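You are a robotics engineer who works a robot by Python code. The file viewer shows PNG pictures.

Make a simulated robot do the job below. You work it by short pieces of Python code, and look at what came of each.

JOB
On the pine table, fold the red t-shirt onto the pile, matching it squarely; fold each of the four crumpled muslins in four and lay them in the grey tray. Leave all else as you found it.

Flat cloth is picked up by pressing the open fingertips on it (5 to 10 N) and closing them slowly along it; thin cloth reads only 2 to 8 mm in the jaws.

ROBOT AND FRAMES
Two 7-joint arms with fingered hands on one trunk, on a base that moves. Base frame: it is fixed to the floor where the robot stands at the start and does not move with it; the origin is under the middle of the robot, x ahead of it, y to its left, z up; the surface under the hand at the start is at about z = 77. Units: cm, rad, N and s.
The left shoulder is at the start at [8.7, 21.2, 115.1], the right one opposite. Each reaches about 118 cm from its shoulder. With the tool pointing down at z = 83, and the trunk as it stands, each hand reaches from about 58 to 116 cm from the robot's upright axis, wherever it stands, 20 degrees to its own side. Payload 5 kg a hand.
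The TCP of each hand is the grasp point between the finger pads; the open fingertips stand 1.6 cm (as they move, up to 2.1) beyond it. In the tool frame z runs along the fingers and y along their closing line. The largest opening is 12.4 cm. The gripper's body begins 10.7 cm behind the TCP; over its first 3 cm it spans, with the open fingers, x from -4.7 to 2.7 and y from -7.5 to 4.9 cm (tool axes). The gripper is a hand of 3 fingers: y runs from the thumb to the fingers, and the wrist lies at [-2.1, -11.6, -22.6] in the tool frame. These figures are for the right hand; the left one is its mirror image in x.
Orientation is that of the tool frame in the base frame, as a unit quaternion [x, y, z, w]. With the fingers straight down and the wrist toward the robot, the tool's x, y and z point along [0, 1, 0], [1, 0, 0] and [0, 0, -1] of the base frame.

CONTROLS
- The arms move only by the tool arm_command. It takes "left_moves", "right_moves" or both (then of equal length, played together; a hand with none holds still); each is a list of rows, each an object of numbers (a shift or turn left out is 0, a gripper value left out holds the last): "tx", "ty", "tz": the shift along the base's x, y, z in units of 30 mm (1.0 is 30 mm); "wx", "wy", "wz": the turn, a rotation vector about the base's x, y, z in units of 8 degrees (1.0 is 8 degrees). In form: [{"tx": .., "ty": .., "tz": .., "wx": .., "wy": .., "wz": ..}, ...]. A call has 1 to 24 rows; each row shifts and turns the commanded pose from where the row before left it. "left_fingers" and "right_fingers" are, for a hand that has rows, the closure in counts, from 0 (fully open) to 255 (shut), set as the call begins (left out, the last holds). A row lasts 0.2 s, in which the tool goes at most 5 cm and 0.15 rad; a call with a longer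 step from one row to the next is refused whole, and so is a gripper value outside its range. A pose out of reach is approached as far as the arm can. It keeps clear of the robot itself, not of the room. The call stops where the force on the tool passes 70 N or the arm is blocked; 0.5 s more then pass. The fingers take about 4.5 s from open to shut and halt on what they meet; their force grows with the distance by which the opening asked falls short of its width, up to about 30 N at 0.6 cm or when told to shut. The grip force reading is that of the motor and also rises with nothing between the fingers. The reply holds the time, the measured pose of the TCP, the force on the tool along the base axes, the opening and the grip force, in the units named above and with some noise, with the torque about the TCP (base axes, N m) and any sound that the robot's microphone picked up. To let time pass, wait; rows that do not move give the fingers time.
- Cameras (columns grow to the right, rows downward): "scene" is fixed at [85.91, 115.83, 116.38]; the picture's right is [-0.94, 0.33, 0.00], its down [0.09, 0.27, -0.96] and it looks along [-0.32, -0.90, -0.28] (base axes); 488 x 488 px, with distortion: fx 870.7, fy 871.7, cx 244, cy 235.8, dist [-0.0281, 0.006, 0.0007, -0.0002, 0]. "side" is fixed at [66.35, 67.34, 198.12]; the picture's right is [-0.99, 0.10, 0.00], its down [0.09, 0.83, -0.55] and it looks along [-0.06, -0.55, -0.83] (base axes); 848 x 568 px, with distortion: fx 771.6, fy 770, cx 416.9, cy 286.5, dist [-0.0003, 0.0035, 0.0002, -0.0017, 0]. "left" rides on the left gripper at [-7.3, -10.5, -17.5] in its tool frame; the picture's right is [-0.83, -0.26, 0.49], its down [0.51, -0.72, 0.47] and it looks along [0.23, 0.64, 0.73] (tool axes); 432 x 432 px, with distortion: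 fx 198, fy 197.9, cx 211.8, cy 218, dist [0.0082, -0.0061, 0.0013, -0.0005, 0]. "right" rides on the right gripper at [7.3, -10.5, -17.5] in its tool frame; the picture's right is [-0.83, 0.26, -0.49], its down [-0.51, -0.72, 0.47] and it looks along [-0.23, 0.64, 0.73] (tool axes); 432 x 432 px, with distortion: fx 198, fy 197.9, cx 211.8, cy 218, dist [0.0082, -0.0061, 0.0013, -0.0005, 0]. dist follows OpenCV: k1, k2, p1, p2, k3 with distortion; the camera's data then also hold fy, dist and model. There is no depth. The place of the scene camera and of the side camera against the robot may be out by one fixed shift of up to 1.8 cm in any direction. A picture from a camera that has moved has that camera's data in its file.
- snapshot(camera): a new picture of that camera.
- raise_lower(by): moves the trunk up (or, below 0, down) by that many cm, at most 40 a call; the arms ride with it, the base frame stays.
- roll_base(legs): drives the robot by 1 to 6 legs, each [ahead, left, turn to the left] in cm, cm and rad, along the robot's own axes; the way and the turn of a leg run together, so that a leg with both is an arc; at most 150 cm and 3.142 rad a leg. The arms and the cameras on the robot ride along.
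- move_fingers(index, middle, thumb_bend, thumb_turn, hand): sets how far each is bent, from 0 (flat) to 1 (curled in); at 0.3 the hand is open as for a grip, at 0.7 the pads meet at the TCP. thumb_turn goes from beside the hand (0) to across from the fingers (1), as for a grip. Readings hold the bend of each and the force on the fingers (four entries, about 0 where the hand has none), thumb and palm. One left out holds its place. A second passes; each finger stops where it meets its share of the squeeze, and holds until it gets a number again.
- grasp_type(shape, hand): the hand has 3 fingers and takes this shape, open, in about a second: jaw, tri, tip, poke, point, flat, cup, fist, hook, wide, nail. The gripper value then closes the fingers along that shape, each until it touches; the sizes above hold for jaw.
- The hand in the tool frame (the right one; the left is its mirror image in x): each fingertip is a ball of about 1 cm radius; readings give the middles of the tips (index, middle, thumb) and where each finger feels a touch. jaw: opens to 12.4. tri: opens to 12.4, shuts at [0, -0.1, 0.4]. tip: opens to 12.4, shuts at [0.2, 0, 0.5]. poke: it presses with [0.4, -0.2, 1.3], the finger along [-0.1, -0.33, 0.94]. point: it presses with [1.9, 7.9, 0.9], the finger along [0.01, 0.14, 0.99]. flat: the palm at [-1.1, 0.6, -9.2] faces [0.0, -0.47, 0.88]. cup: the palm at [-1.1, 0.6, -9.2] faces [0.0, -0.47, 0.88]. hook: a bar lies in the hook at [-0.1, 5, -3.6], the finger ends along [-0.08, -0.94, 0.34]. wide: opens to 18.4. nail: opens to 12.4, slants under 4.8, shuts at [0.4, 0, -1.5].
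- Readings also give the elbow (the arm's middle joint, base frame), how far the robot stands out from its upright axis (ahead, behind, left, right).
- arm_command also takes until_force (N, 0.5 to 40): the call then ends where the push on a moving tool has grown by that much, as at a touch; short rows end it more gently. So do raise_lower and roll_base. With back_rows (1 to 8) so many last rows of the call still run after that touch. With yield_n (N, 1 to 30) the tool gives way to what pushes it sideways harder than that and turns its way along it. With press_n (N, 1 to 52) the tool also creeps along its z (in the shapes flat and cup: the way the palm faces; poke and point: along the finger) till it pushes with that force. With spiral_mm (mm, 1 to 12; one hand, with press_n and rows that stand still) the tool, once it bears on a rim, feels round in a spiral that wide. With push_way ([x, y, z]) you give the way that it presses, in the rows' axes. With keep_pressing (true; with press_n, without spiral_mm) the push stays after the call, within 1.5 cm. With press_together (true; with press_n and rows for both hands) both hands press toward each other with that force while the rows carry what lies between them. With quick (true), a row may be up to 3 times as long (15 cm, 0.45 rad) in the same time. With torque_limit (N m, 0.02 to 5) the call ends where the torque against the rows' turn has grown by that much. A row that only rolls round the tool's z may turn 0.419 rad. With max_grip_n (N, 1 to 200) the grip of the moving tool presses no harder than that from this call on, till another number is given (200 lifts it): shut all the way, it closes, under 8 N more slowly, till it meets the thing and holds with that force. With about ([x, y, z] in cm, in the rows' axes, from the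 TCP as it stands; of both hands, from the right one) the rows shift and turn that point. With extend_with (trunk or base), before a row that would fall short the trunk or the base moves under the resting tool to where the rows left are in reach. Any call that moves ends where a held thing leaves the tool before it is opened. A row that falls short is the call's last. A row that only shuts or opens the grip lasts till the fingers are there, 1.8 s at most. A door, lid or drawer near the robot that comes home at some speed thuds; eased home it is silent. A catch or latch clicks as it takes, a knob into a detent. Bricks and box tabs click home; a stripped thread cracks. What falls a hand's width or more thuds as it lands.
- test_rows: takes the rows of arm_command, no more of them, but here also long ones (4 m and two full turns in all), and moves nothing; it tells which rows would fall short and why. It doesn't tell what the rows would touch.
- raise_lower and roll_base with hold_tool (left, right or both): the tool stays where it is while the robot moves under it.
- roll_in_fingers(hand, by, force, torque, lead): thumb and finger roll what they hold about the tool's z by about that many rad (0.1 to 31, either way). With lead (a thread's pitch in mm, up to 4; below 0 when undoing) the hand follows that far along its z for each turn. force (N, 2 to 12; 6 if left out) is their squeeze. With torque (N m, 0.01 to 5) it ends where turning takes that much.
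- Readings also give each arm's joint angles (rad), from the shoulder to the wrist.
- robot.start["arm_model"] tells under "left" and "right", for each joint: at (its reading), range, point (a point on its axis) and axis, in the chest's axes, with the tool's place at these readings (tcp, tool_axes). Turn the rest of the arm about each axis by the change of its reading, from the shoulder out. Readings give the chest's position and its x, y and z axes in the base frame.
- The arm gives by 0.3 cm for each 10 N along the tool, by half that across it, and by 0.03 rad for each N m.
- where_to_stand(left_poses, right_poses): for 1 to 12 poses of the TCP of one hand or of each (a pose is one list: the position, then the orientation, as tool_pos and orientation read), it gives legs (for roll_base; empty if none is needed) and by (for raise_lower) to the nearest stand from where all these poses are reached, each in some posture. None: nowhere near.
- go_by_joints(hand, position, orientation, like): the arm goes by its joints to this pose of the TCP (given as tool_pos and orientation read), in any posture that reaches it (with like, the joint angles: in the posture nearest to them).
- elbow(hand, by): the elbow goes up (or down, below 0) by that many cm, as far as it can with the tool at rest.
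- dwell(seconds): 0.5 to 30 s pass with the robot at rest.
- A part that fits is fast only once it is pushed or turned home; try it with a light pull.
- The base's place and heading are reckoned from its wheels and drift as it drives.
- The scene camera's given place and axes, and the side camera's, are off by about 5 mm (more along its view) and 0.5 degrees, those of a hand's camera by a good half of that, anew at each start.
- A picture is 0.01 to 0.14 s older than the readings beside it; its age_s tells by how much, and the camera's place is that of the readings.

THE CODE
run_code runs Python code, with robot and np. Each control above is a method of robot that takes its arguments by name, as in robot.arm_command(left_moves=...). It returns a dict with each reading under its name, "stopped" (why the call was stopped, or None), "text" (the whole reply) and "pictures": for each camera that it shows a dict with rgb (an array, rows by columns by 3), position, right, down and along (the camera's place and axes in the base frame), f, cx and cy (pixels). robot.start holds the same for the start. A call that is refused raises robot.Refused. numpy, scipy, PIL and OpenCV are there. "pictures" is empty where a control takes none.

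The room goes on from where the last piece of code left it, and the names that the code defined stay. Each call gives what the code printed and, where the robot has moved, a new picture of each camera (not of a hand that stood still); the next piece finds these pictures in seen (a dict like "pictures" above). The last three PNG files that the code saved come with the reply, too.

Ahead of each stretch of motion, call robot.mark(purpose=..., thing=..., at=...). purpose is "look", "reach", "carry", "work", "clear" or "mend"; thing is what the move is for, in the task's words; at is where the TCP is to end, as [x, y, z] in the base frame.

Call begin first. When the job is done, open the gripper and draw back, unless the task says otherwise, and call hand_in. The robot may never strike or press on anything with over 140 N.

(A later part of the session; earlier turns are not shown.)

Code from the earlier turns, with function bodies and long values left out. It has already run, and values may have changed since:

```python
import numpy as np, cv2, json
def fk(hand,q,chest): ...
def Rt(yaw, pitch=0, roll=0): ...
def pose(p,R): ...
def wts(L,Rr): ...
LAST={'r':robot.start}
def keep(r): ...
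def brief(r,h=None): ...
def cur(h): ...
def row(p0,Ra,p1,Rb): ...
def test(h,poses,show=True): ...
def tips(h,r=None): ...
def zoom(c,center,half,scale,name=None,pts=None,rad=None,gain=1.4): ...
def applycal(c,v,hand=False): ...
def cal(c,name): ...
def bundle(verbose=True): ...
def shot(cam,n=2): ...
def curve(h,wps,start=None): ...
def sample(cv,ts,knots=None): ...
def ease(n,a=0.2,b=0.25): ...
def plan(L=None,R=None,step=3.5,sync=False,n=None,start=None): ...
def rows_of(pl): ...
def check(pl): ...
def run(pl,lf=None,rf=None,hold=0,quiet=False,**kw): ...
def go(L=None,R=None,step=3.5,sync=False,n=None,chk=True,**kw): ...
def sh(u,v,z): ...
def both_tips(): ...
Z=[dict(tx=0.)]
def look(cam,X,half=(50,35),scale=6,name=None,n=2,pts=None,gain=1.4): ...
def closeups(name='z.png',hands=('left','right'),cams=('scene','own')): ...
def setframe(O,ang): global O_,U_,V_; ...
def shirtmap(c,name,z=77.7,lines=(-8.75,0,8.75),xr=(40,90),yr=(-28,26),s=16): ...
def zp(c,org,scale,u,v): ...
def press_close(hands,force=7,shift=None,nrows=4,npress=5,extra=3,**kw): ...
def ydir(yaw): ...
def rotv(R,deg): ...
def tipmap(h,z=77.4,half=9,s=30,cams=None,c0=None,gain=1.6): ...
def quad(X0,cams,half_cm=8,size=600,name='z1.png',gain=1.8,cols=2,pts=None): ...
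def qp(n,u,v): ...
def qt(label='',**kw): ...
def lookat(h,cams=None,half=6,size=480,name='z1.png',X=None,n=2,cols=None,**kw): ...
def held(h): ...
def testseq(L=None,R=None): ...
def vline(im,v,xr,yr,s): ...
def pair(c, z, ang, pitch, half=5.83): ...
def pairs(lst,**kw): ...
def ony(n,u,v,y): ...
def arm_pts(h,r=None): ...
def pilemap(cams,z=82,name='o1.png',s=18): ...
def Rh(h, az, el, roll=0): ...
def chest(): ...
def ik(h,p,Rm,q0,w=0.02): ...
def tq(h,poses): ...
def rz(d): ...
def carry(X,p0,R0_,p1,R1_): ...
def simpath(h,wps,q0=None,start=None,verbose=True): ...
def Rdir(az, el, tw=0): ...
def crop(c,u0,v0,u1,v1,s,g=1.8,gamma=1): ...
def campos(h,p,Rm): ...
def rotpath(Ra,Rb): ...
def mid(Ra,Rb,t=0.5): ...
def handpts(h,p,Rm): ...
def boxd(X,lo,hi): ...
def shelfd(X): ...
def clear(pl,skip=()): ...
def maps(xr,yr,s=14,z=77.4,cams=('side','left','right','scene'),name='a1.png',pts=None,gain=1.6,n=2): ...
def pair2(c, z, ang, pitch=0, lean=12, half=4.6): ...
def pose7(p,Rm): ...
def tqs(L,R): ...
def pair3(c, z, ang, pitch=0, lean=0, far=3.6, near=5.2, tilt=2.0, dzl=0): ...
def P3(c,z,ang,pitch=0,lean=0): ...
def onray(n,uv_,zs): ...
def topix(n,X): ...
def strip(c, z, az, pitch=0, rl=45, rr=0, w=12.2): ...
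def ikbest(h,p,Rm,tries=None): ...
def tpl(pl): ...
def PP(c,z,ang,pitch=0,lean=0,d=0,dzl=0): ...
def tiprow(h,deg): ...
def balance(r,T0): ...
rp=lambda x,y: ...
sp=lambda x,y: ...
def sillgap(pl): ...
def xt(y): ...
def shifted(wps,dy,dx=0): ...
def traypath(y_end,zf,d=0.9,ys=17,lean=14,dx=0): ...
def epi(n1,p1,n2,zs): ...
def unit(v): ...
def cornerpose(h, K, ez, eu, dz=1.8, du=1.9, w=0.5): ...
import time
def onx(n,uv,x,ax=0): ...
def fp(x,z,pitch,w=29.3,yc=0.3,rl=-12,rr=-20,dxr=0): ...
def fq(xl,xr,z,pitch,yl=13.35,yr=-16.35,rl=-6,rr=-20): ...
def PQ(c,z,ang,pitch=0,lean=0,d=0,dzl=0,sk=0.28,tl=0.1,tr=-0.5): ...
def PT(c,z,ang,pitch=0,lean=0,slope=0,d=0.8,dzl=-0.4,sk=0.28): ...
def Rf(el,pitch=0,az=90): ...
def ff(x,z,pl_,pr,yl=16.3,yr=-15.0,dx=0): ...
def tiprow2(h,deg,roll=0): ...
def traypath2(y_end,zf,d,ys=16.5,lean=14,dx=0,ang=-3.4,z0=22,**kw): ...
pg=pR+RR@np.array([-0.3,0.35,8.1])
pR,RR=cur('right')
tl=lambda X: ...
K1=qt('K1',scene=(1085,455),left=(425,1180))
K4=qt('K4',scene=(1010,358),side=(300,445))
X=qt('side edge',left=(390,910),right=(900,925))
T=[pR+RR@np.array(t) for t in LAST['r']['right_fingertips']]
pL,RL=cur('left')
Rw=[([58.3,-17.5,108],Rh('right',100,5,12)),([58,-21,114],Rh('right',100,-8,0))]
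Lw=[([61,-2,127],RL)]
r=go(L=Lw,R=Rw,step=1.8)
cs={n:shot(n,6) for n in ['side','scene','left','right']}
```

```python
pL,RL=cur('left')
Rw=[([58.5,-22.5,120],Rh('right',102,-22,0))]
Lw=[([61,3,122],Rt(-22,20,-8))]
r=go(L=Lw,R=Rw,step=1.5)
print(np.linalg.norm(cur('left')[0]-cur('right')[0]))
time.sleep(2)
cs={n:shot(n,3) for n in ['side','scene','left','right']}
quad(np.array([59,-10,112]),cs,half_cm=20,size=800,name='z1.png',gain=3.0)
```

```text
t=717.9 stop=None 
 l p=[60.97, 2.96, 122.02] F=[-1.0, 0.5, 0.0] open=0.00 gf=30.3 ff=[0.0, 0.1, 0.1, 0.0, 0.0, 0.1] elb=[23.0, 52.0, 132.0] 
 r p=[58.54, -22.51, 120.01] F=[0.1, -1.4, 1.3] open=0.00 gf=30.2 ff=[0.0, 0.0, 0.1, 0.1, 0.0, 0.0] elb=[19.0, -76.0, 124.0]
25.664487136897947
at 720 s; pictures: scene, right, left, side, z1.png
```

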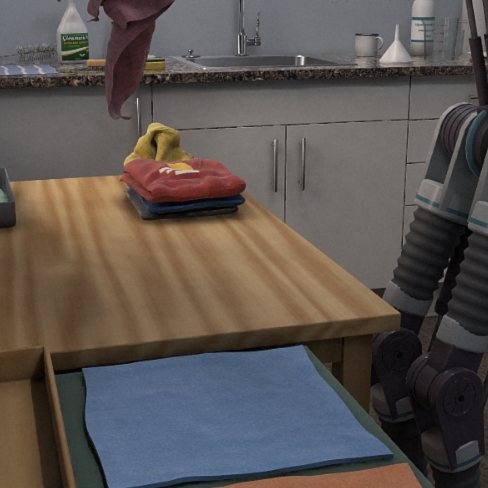

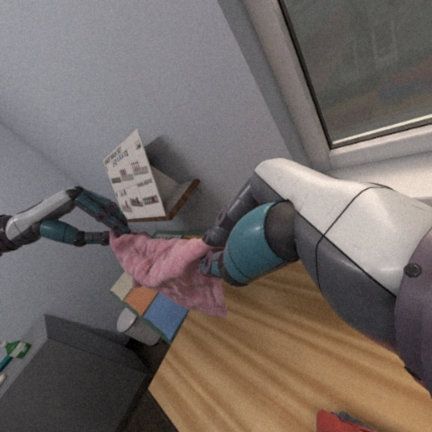

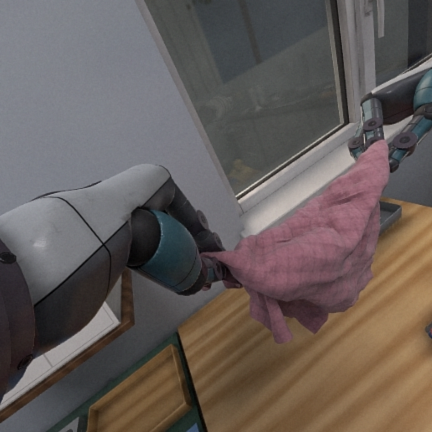

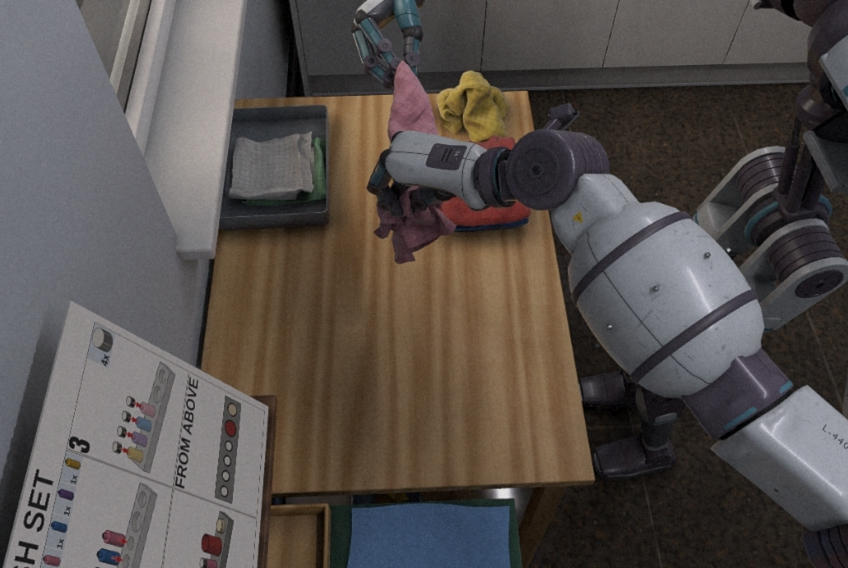

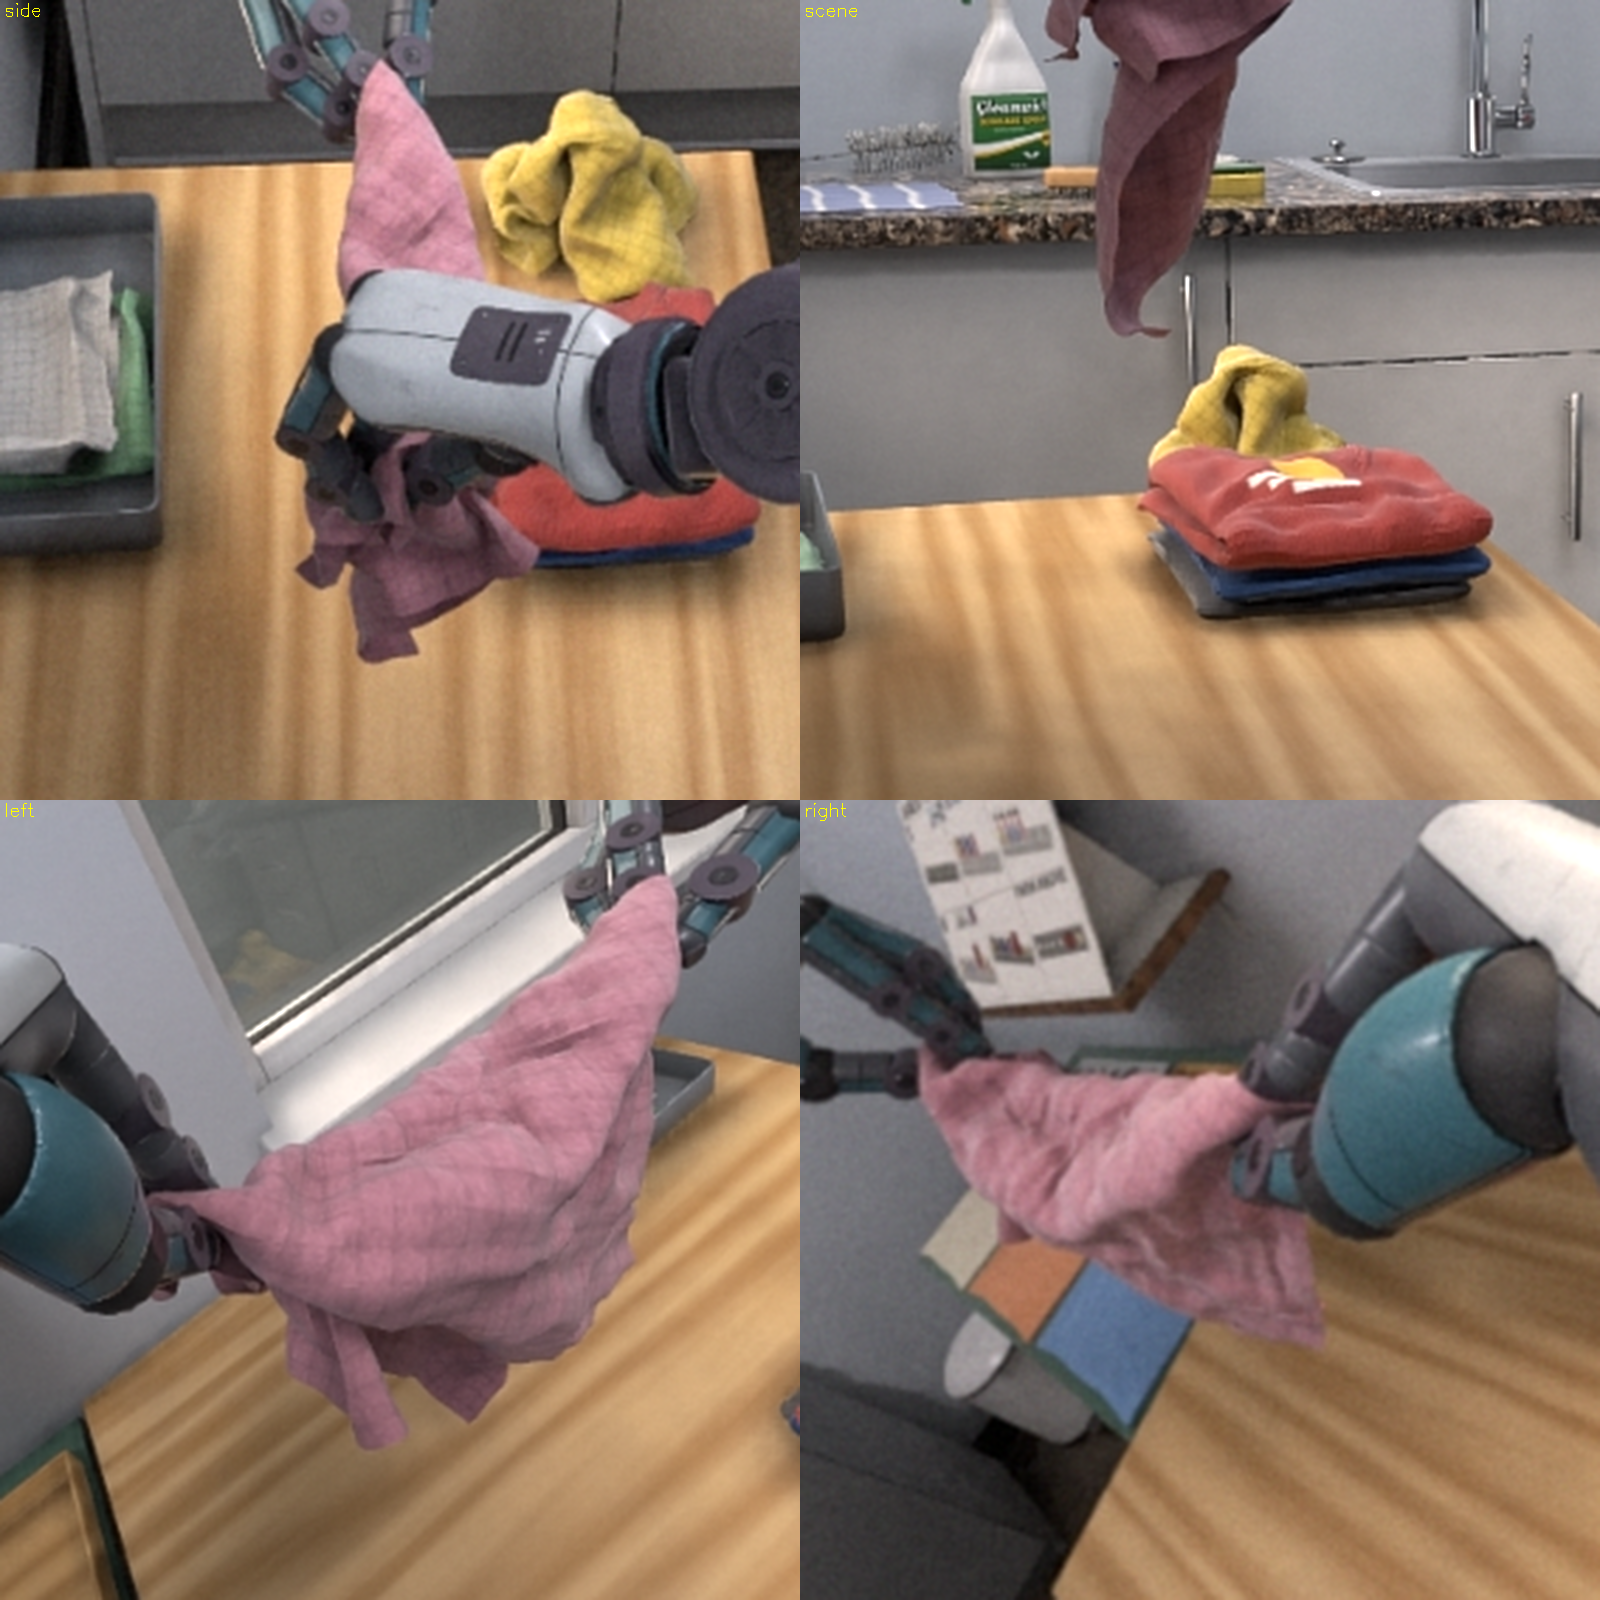

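```python
Rw=[([59,-21,125],Rh('right',110,-40)),([59.5,-18,129.5],Rt(0,-5,20)),([60,-15,131.5],Rt(0,8,-15))]
Lw=[([61,2.5,116],Rt(-18,18,-12)),([61,-0.5,111.5],Rt(-12,15,-20)),([61,-3,109],Rt(-8,12,-28))]
pl=plan(Lw,Rw,step=2.5,sync=True); print(tpl(pl)); clear(pl)
print(np.linalg.norm(pl['left'][0]-pl['right'][0],axis=1).round(1))
simpath('right',Rw); simpath('left',Lw)
```

```text
OK
left {}
right {}
[25.7 25.3 25.1 25.2 25.3 25.3 25.2 25.1 25.2 25.3 25.4 25.5 25.6 25.6
 25.5]
r [ 59. -21. 125.] e=0.00 q [ 1.32  1.09 -0.97  2.07  1.74 -0.83  0.8 ] elb [ 25. -74. 127.] wr [ 55. -42. 138.]
r [ 59.5 -18.  129.5] e=0.00 q [ 1.71  0.85 -1.13  2.15  1.28 -1.47  1.4 ] elb [ 36. -67. 135.] wr [ 50. -28. 151.]
r [ 60.  -15.  131.5] e=0.00 q [ 1.97  0.55 -1.4   2.13  1.03 -1.91  1.34] elb [ 44. -55. 145.] wr [ 45. -11. 152.]
l [ 61.    2.5 116. ] e=0.00 q [ 1.4   1.17 -1.23  2.3   0.83 -0.88  1.03] elb [ 23.  52. 129.] wr [ 46.  14. 133.]
l [ 61.   -0.5 111.5] e=0.00 q [ 1.31  1.11 -1.23  2.27  0.73 -0.86  1.21] elb [ 24.  51. 126.] wr [ 47.  12. 128.]
l [ 61.  -3. 109.] e=0.00 q [ 1.24  1.07 -1.22  2.24  0.71 -0.81  1.32] elb [ 25.  50. 124.] wr [ 48.  11. 125.]
at 720 s; pictures: scene, side
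```

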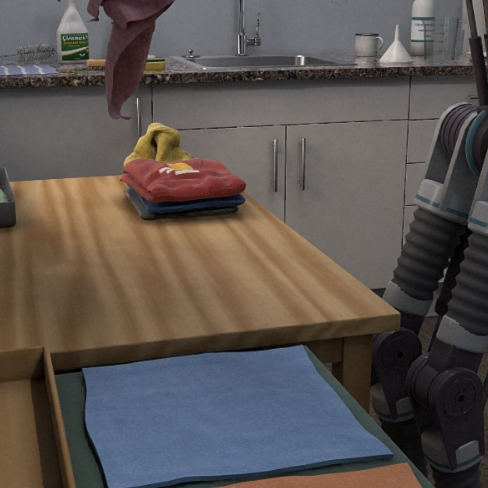

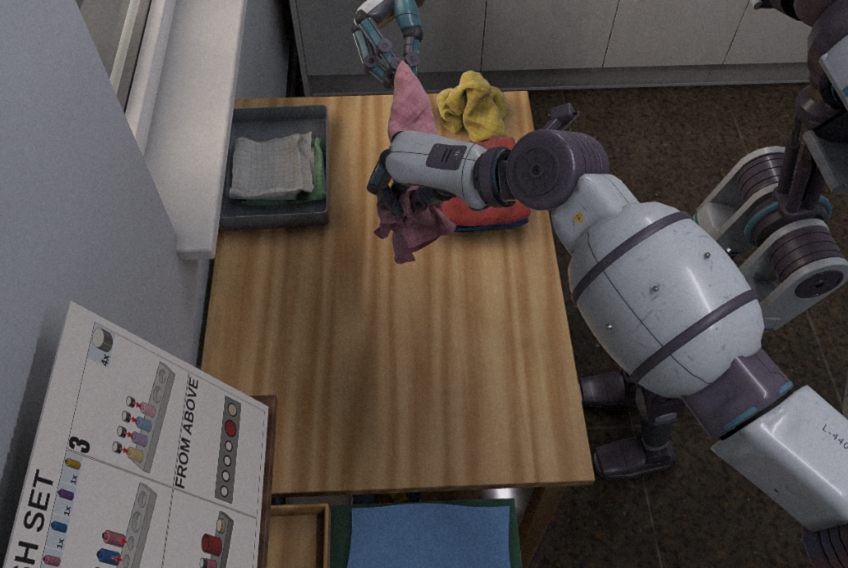

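```python
Rw[-1]=([60,-15,131.5],Rt(0,12,-12))
pl=plan(Lw,Rw,step=2.5,sync=True); print(tpl(pl))
robot.mark(purpose='work',thing='pink muslin',at=[60,-15,131.5])
r=run(pl)
time.sleep(1.5)
cs={n:shot(n,2) for n in ['side','scene','left','right']}
quad(np.array([60,-10,110]),cs,half_cm=22,size=700,name='z1.png',gain=3.0)
```

```text
OK
t=723.1 stop=None 
 l p=[61.04, -2.99, 108.94] F=[-0.6, 1.1, 0.5] open=0.00 gf=30.1 ff=[0.0, 0.0, 0.1, 0.0, 0.1, 0.0] elb=[25.0, 50.0, 124.0] 
 r p=[60.03, -14.95, 131.54] F=[-0.7, 0.7, 0.5] open=0.00 gf=30.3 ff=[0.0, 0.0, 0.0, 0.0, 0.0, 0.0] elb=[42.0, -56.0, 147.0]
at 725 s; pictures: scene, right, left, side, z1.png
```

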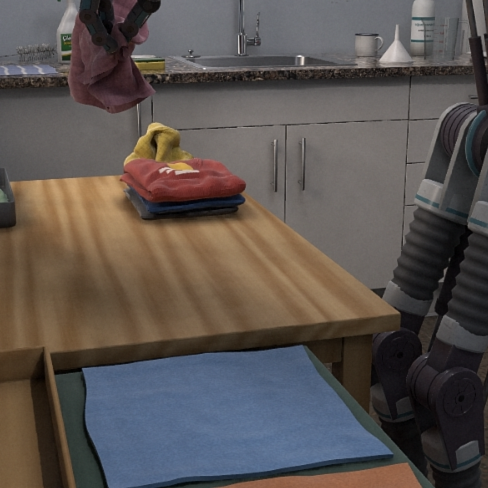

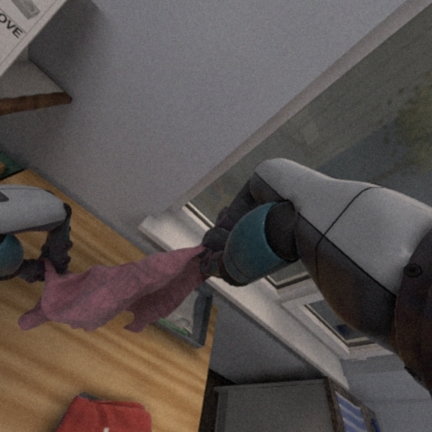

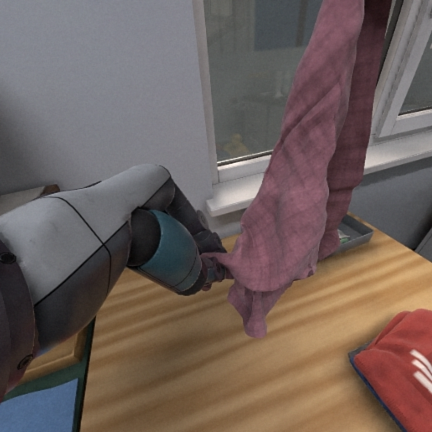

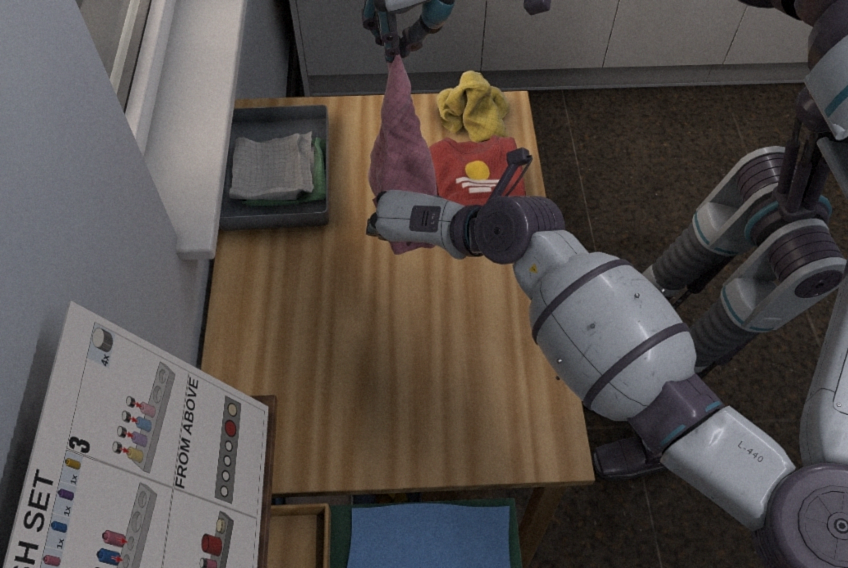

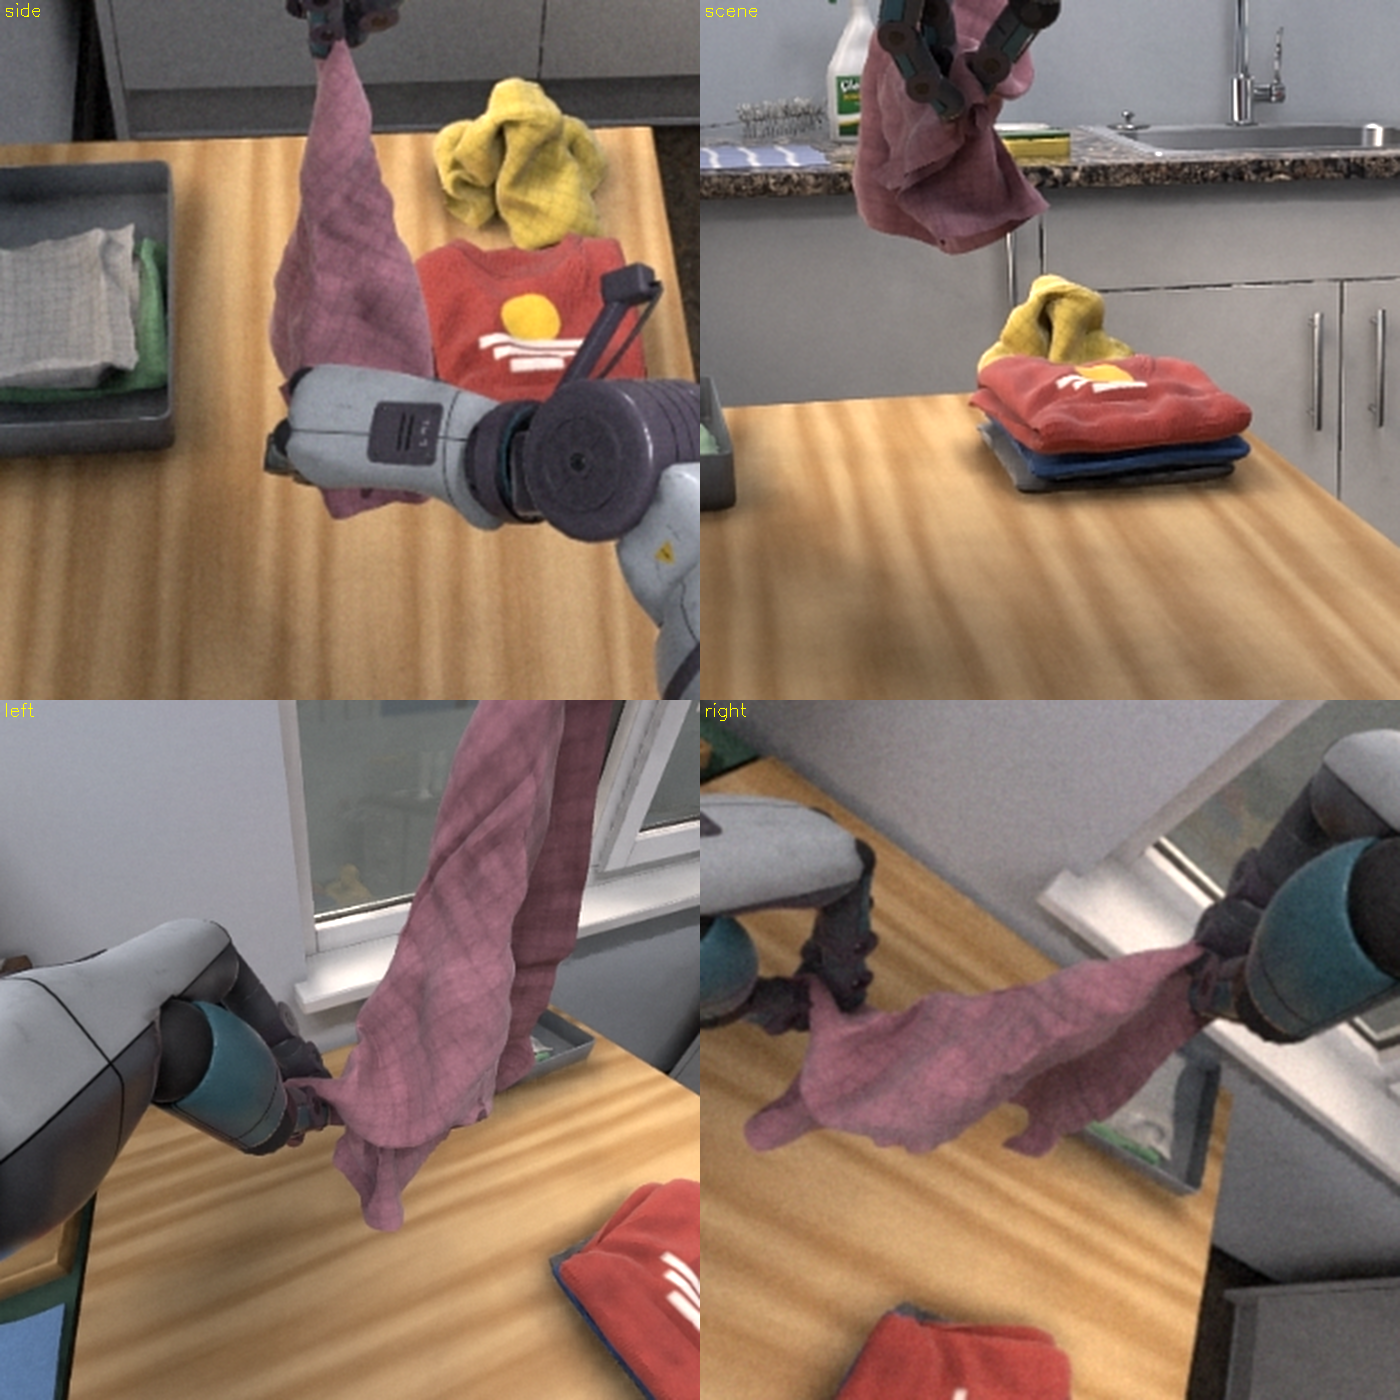

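```python
robot.mark(purpose='clear',thing='pink muslin',at=[61,6,107])
r=keep(robot.arm_command(left_moves=Z*3,left_fingers=160))
r=go(L=[([61,1,110],Rt(-8,10,-35)),([61,6,107],Rh('left',-85,-32))],step=2.0)
time.sleep(3.3)
cs={n:shot(n,2) for n in ['side','scene','left','right']}
quad(np.array([60,-14,107]),cs,half_cm=25,size=800,name='z1.png',gain=3.0)
```

```text
t=729.0 stop=None 
 l p=[61.0, 6.03, 107.01] F=[-1.0, 0.8, 0.4] open=4.65 gf=0.0 ff=[0.0, 0.0, 0.0, 0.0, 0.0, 0.0] elb=[16.0, 54.0, 126.0]
at 730 s; pictures: scene, left, side, z1.png
```

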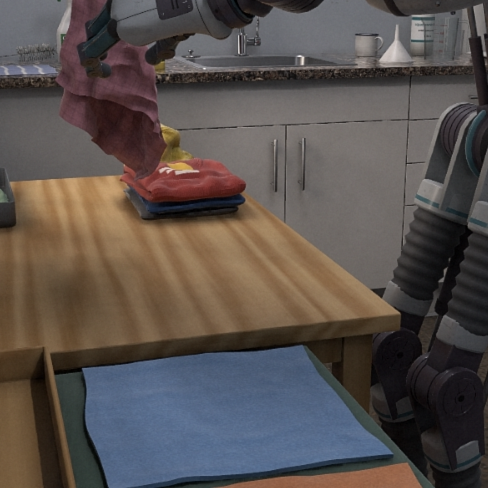

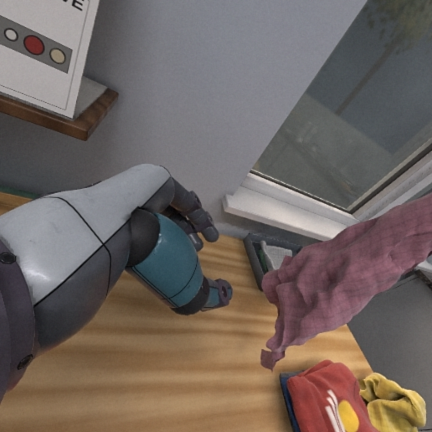

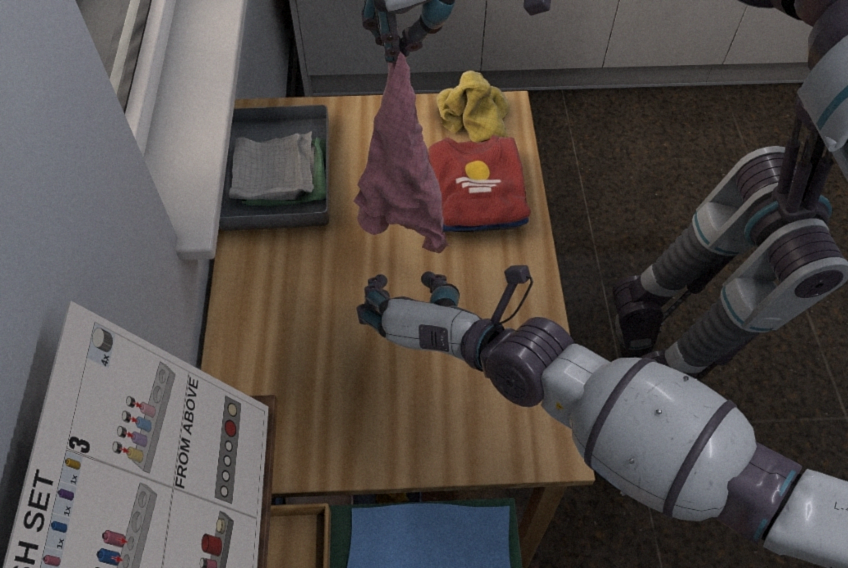

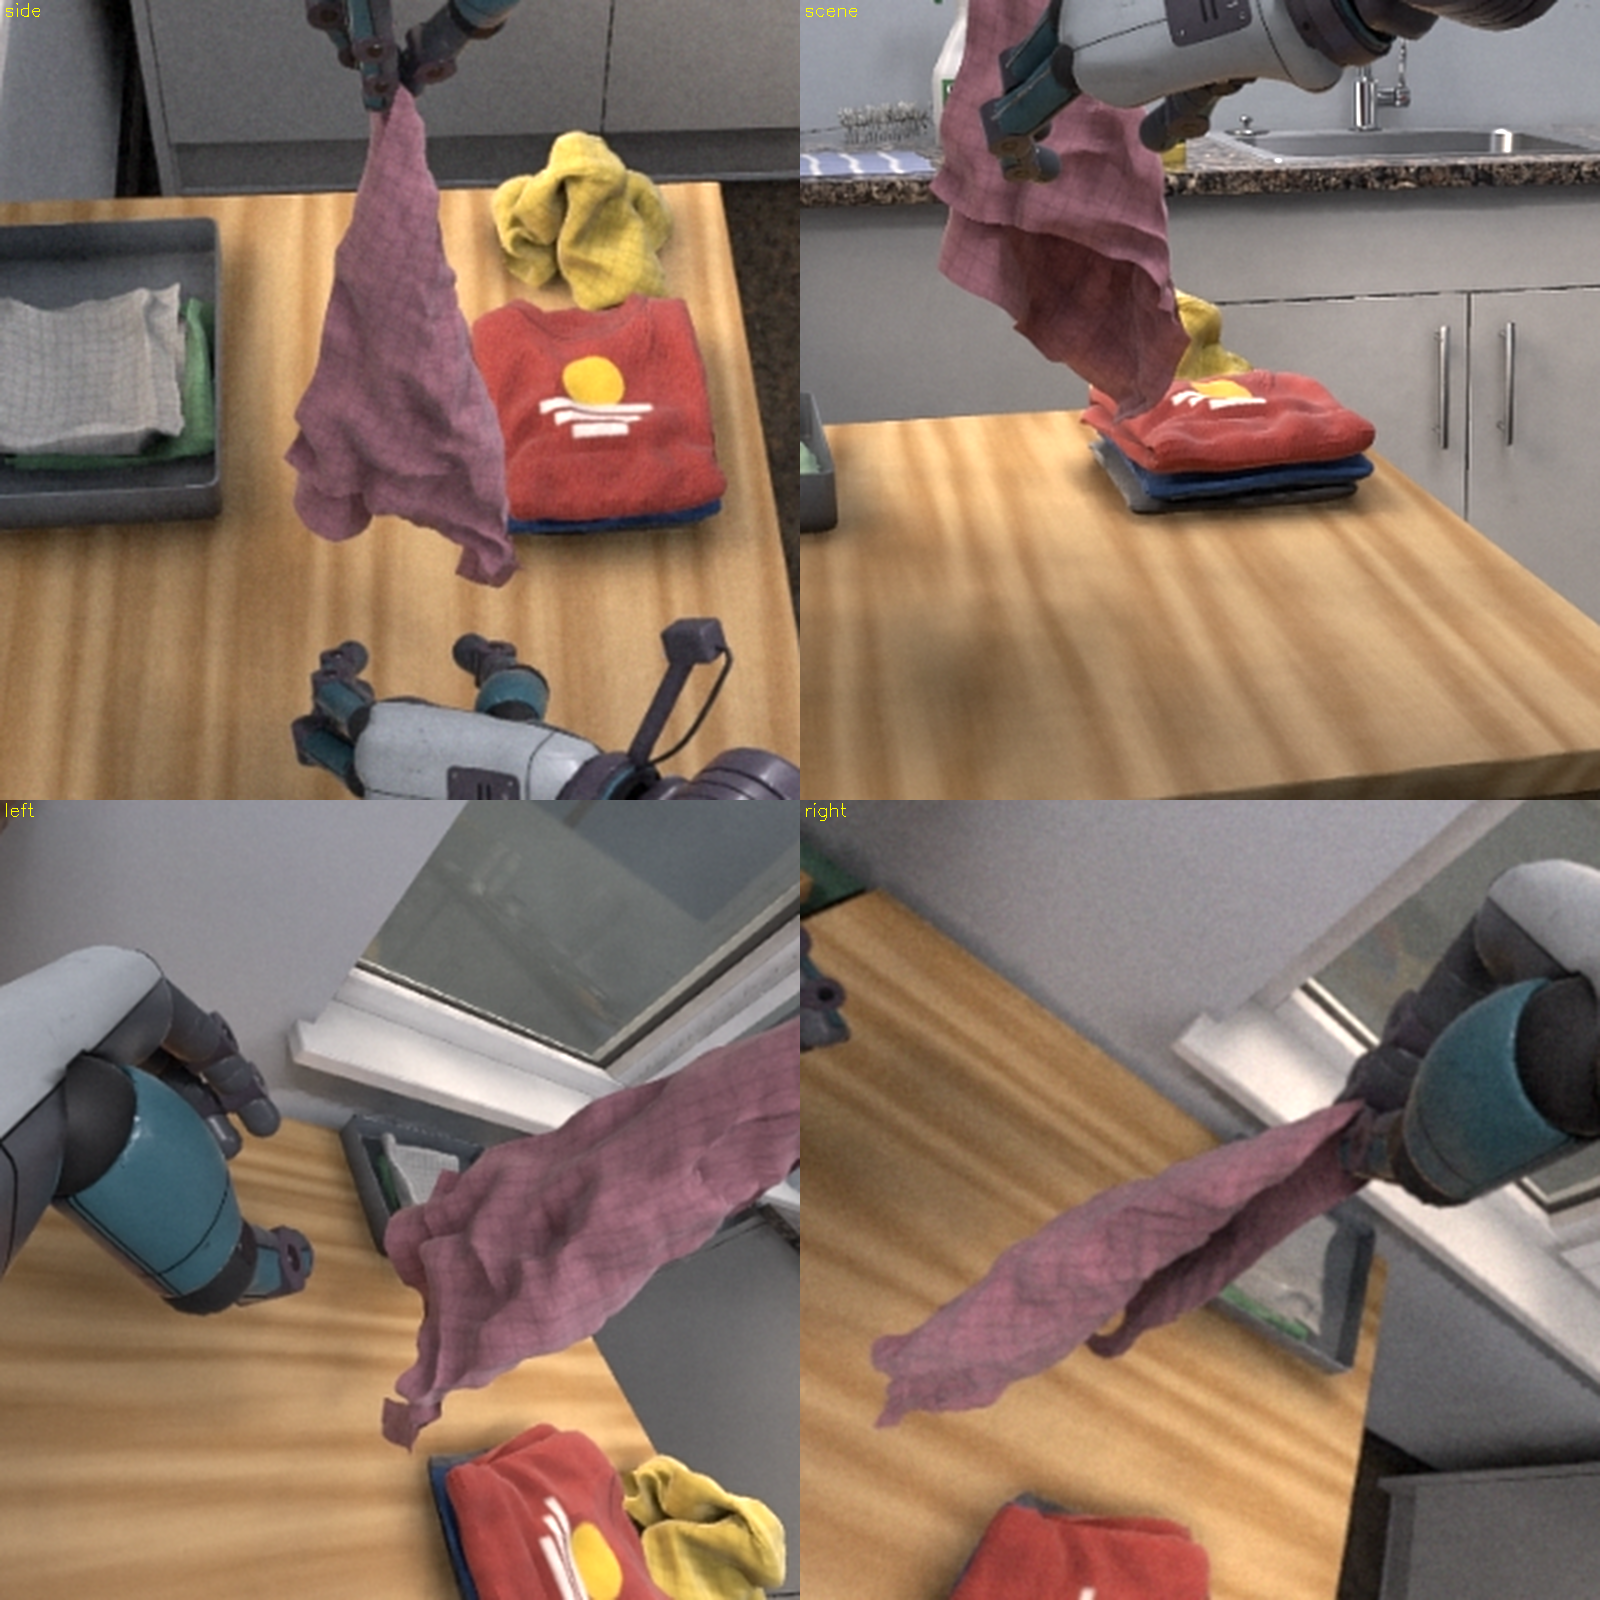

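```python
time.sleep(3)
cs={n:shot(n,4) for n in ['side','scene','left','right']}
quad(np.array([62,-12,102]),cs,half_cm=13,size=850,name='z1.png',gain=3.5)
```

```text
at 730 s; pictures: z1.png
```

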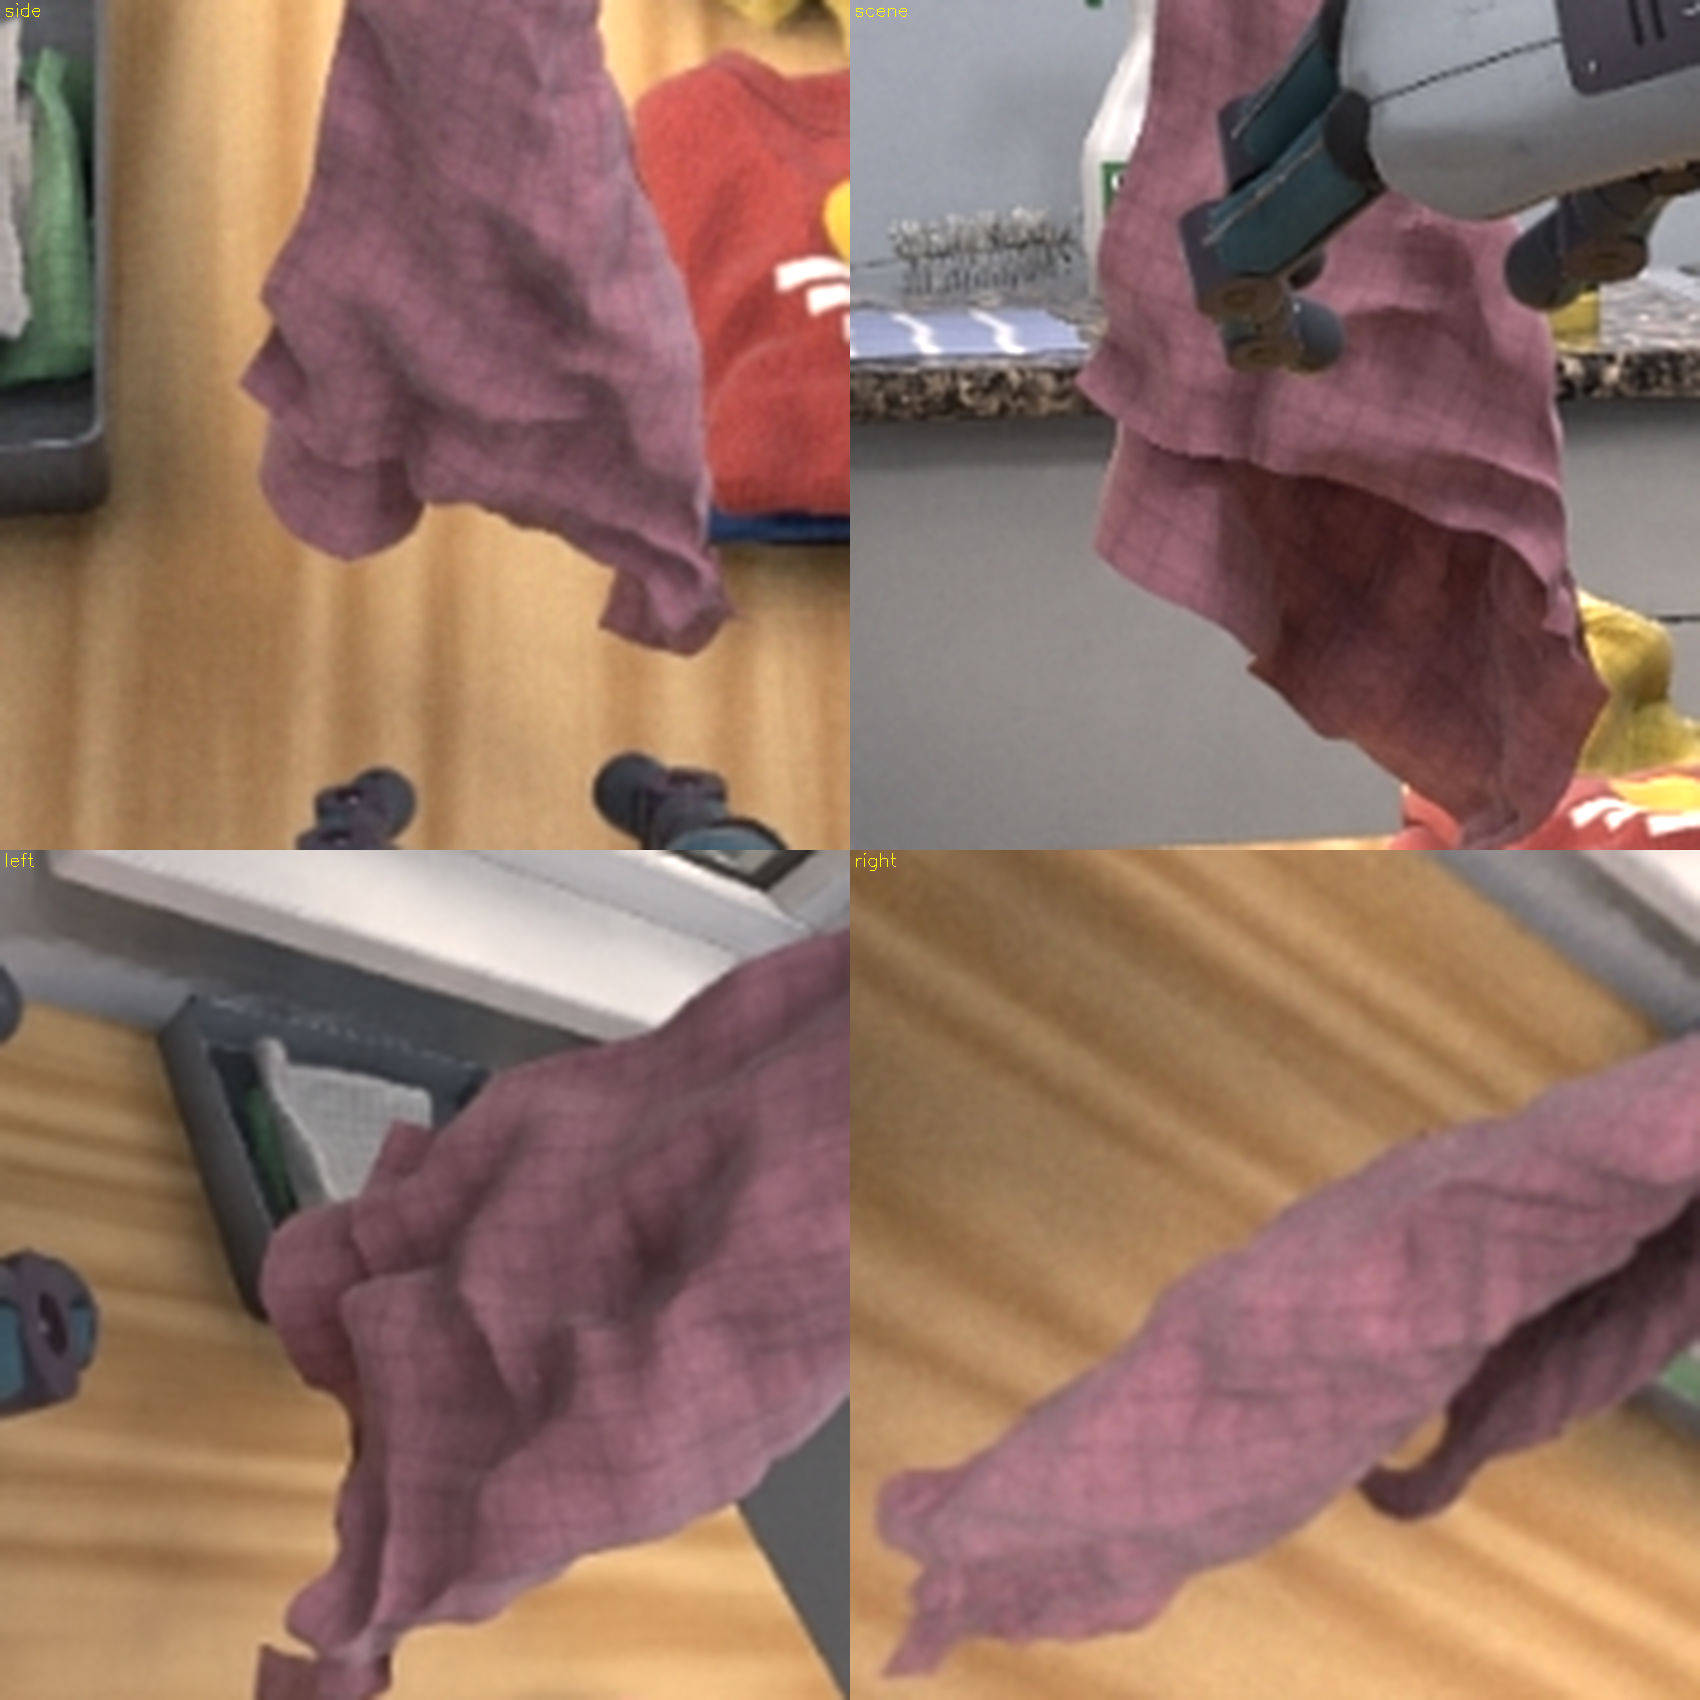

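```python
pR,RR=cur('right')
K5=qt('K5',scene=(1079,381),side=(242,383),left=(393,1122)); print(np.linalg.norm(K5-pR))
U1=qt('up1',scene=(1108,325),side=(276,322),left=(435,1132))
U2=qt('up2',scene=(1100,265),side=(264,292),left=(492,1080))
E1=qt('e1',scene=(1120,420),side=(270,410),left=(372,1170))
E2=qt('e2',scene=(1185,452),side=(325,462),left=(355,1225))
E3=qt('e3',scene=(1260,465),side=(400,457),left=(372,1275))
Lb=qt('lobe',scene=(1097,548),side=(262,480),left=(300,1215)); print(np.linalg.norm(Lb-pR))
K6=qt('low',side=(600,625),left=(260,1645),right=(885,1672)); print(np.linalg.norm(K6-pR))
quad(K5+[-1.5,0,0],{n:cs[n] for n in ['side','scene','left']},half_cm=5,size=600,name='z2.png',gain=3.5,pts=[K5,U1,U2,E1,E2,E3],cols=3)
```

```text
K5 [ 67.68 -13.75 102.49] [0.14 0.19 0.28]
30.10568883118272
up1 [ 66.58 -14.4  103.9 ] [0.31 0.55 0.77]
up2 [ 66.82 -14.32 105.98] [0.04 0.19 0.18]
e1 [ 66.69 -13.47 101.24] [0.21 0.34 0.46]
e2 [ 65.02 -12.16 100.39] [0.2  0.32 0.32]
e3 [ 62.93 -12.08 100.17] [0.28 0.32 0.3 ]
lobe [ 67.33 -13.85  97.31] [0.24 0.36 0.55]
35.05650011053584
low [ 54.93 -10.99  90.98] [2.11 0.55 2.45]
41.09322450234344
at 730 s; pictures: z2.png
```

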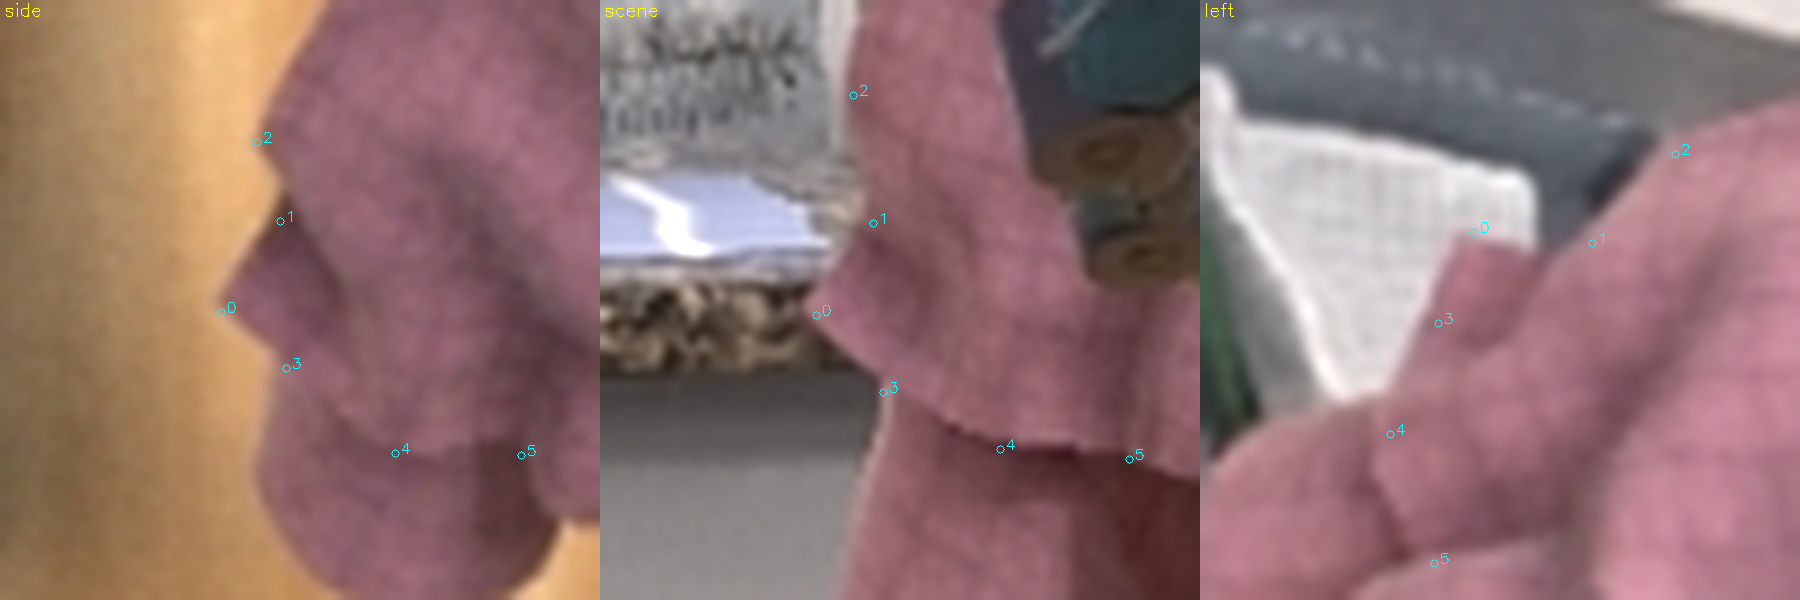

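```python
Rw=[([61,-15,131.5],Rt(50,18,-25)),([62,-15,131.5],Rt(100,22,-35))]
pl=plan(None,Rw,step=2.5,n=22); print(tpl(pl)); clear(pl); simpath('right',Rw); print(len(pl['right'][0]))
```

```text
OK
right {}
r [ 61.  -15.  131.5] e=0.00 q [ 1.99  0.86 -1.5   2.3   0.91 -1.12  0.69] elb [ 35. -67. 144.] wr [ 44. -24. 148.]
r [ 62.  -15.  131.5] e=0.00 q [ 1.76  1.   -1.34  2.08  1.9  -0.6  -0.85] elb [ 31. -71. 136.] wr [ 54. -35. 145.]
23
at 730 s; pictures: scene, side
```

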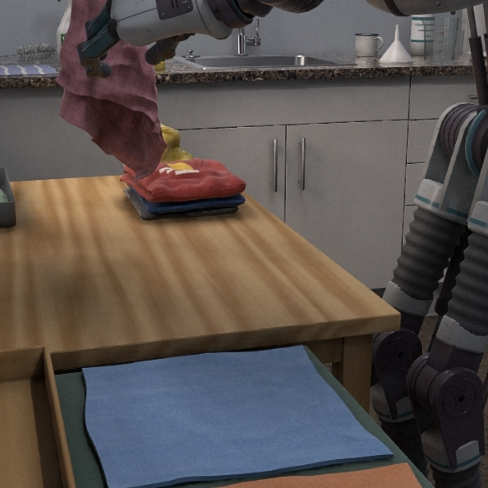

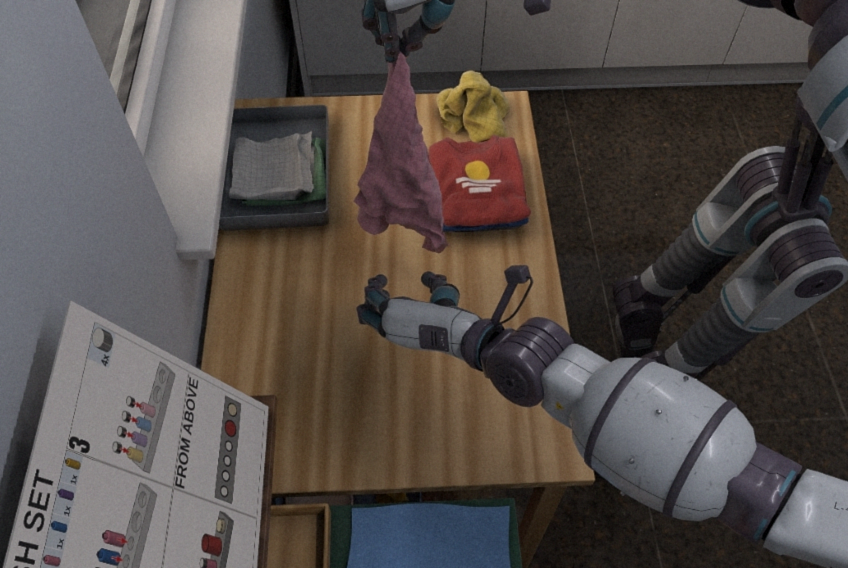

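```python
pl=plan(None,Rw,step=2.5,n=18)
robot.mark(purpose='work',thing='pink muslin',at=[62,-15,131.5])
r=run(pl)
time.sleep(3.3)
cs={n:shot(n,2) for n in ['side','scene','left','right']}
quad(np.array([61,-13,104]),cs,half_cm=17,size=850,name='z1.png',gain=3.5)
```

```text
t=733.6 stop=None 
 r p=[61.91, -15.01, 131.5] F=[-0.2, -0.1, 0.6] open=0.00 gf=30.3 ff=[0.0, 0.0, 0.0, 0.0, 0.1, 0.0] elb=[30.0, -72.0, 139.0]
at 735 s; pictures: scene, right, side, z1.png
```

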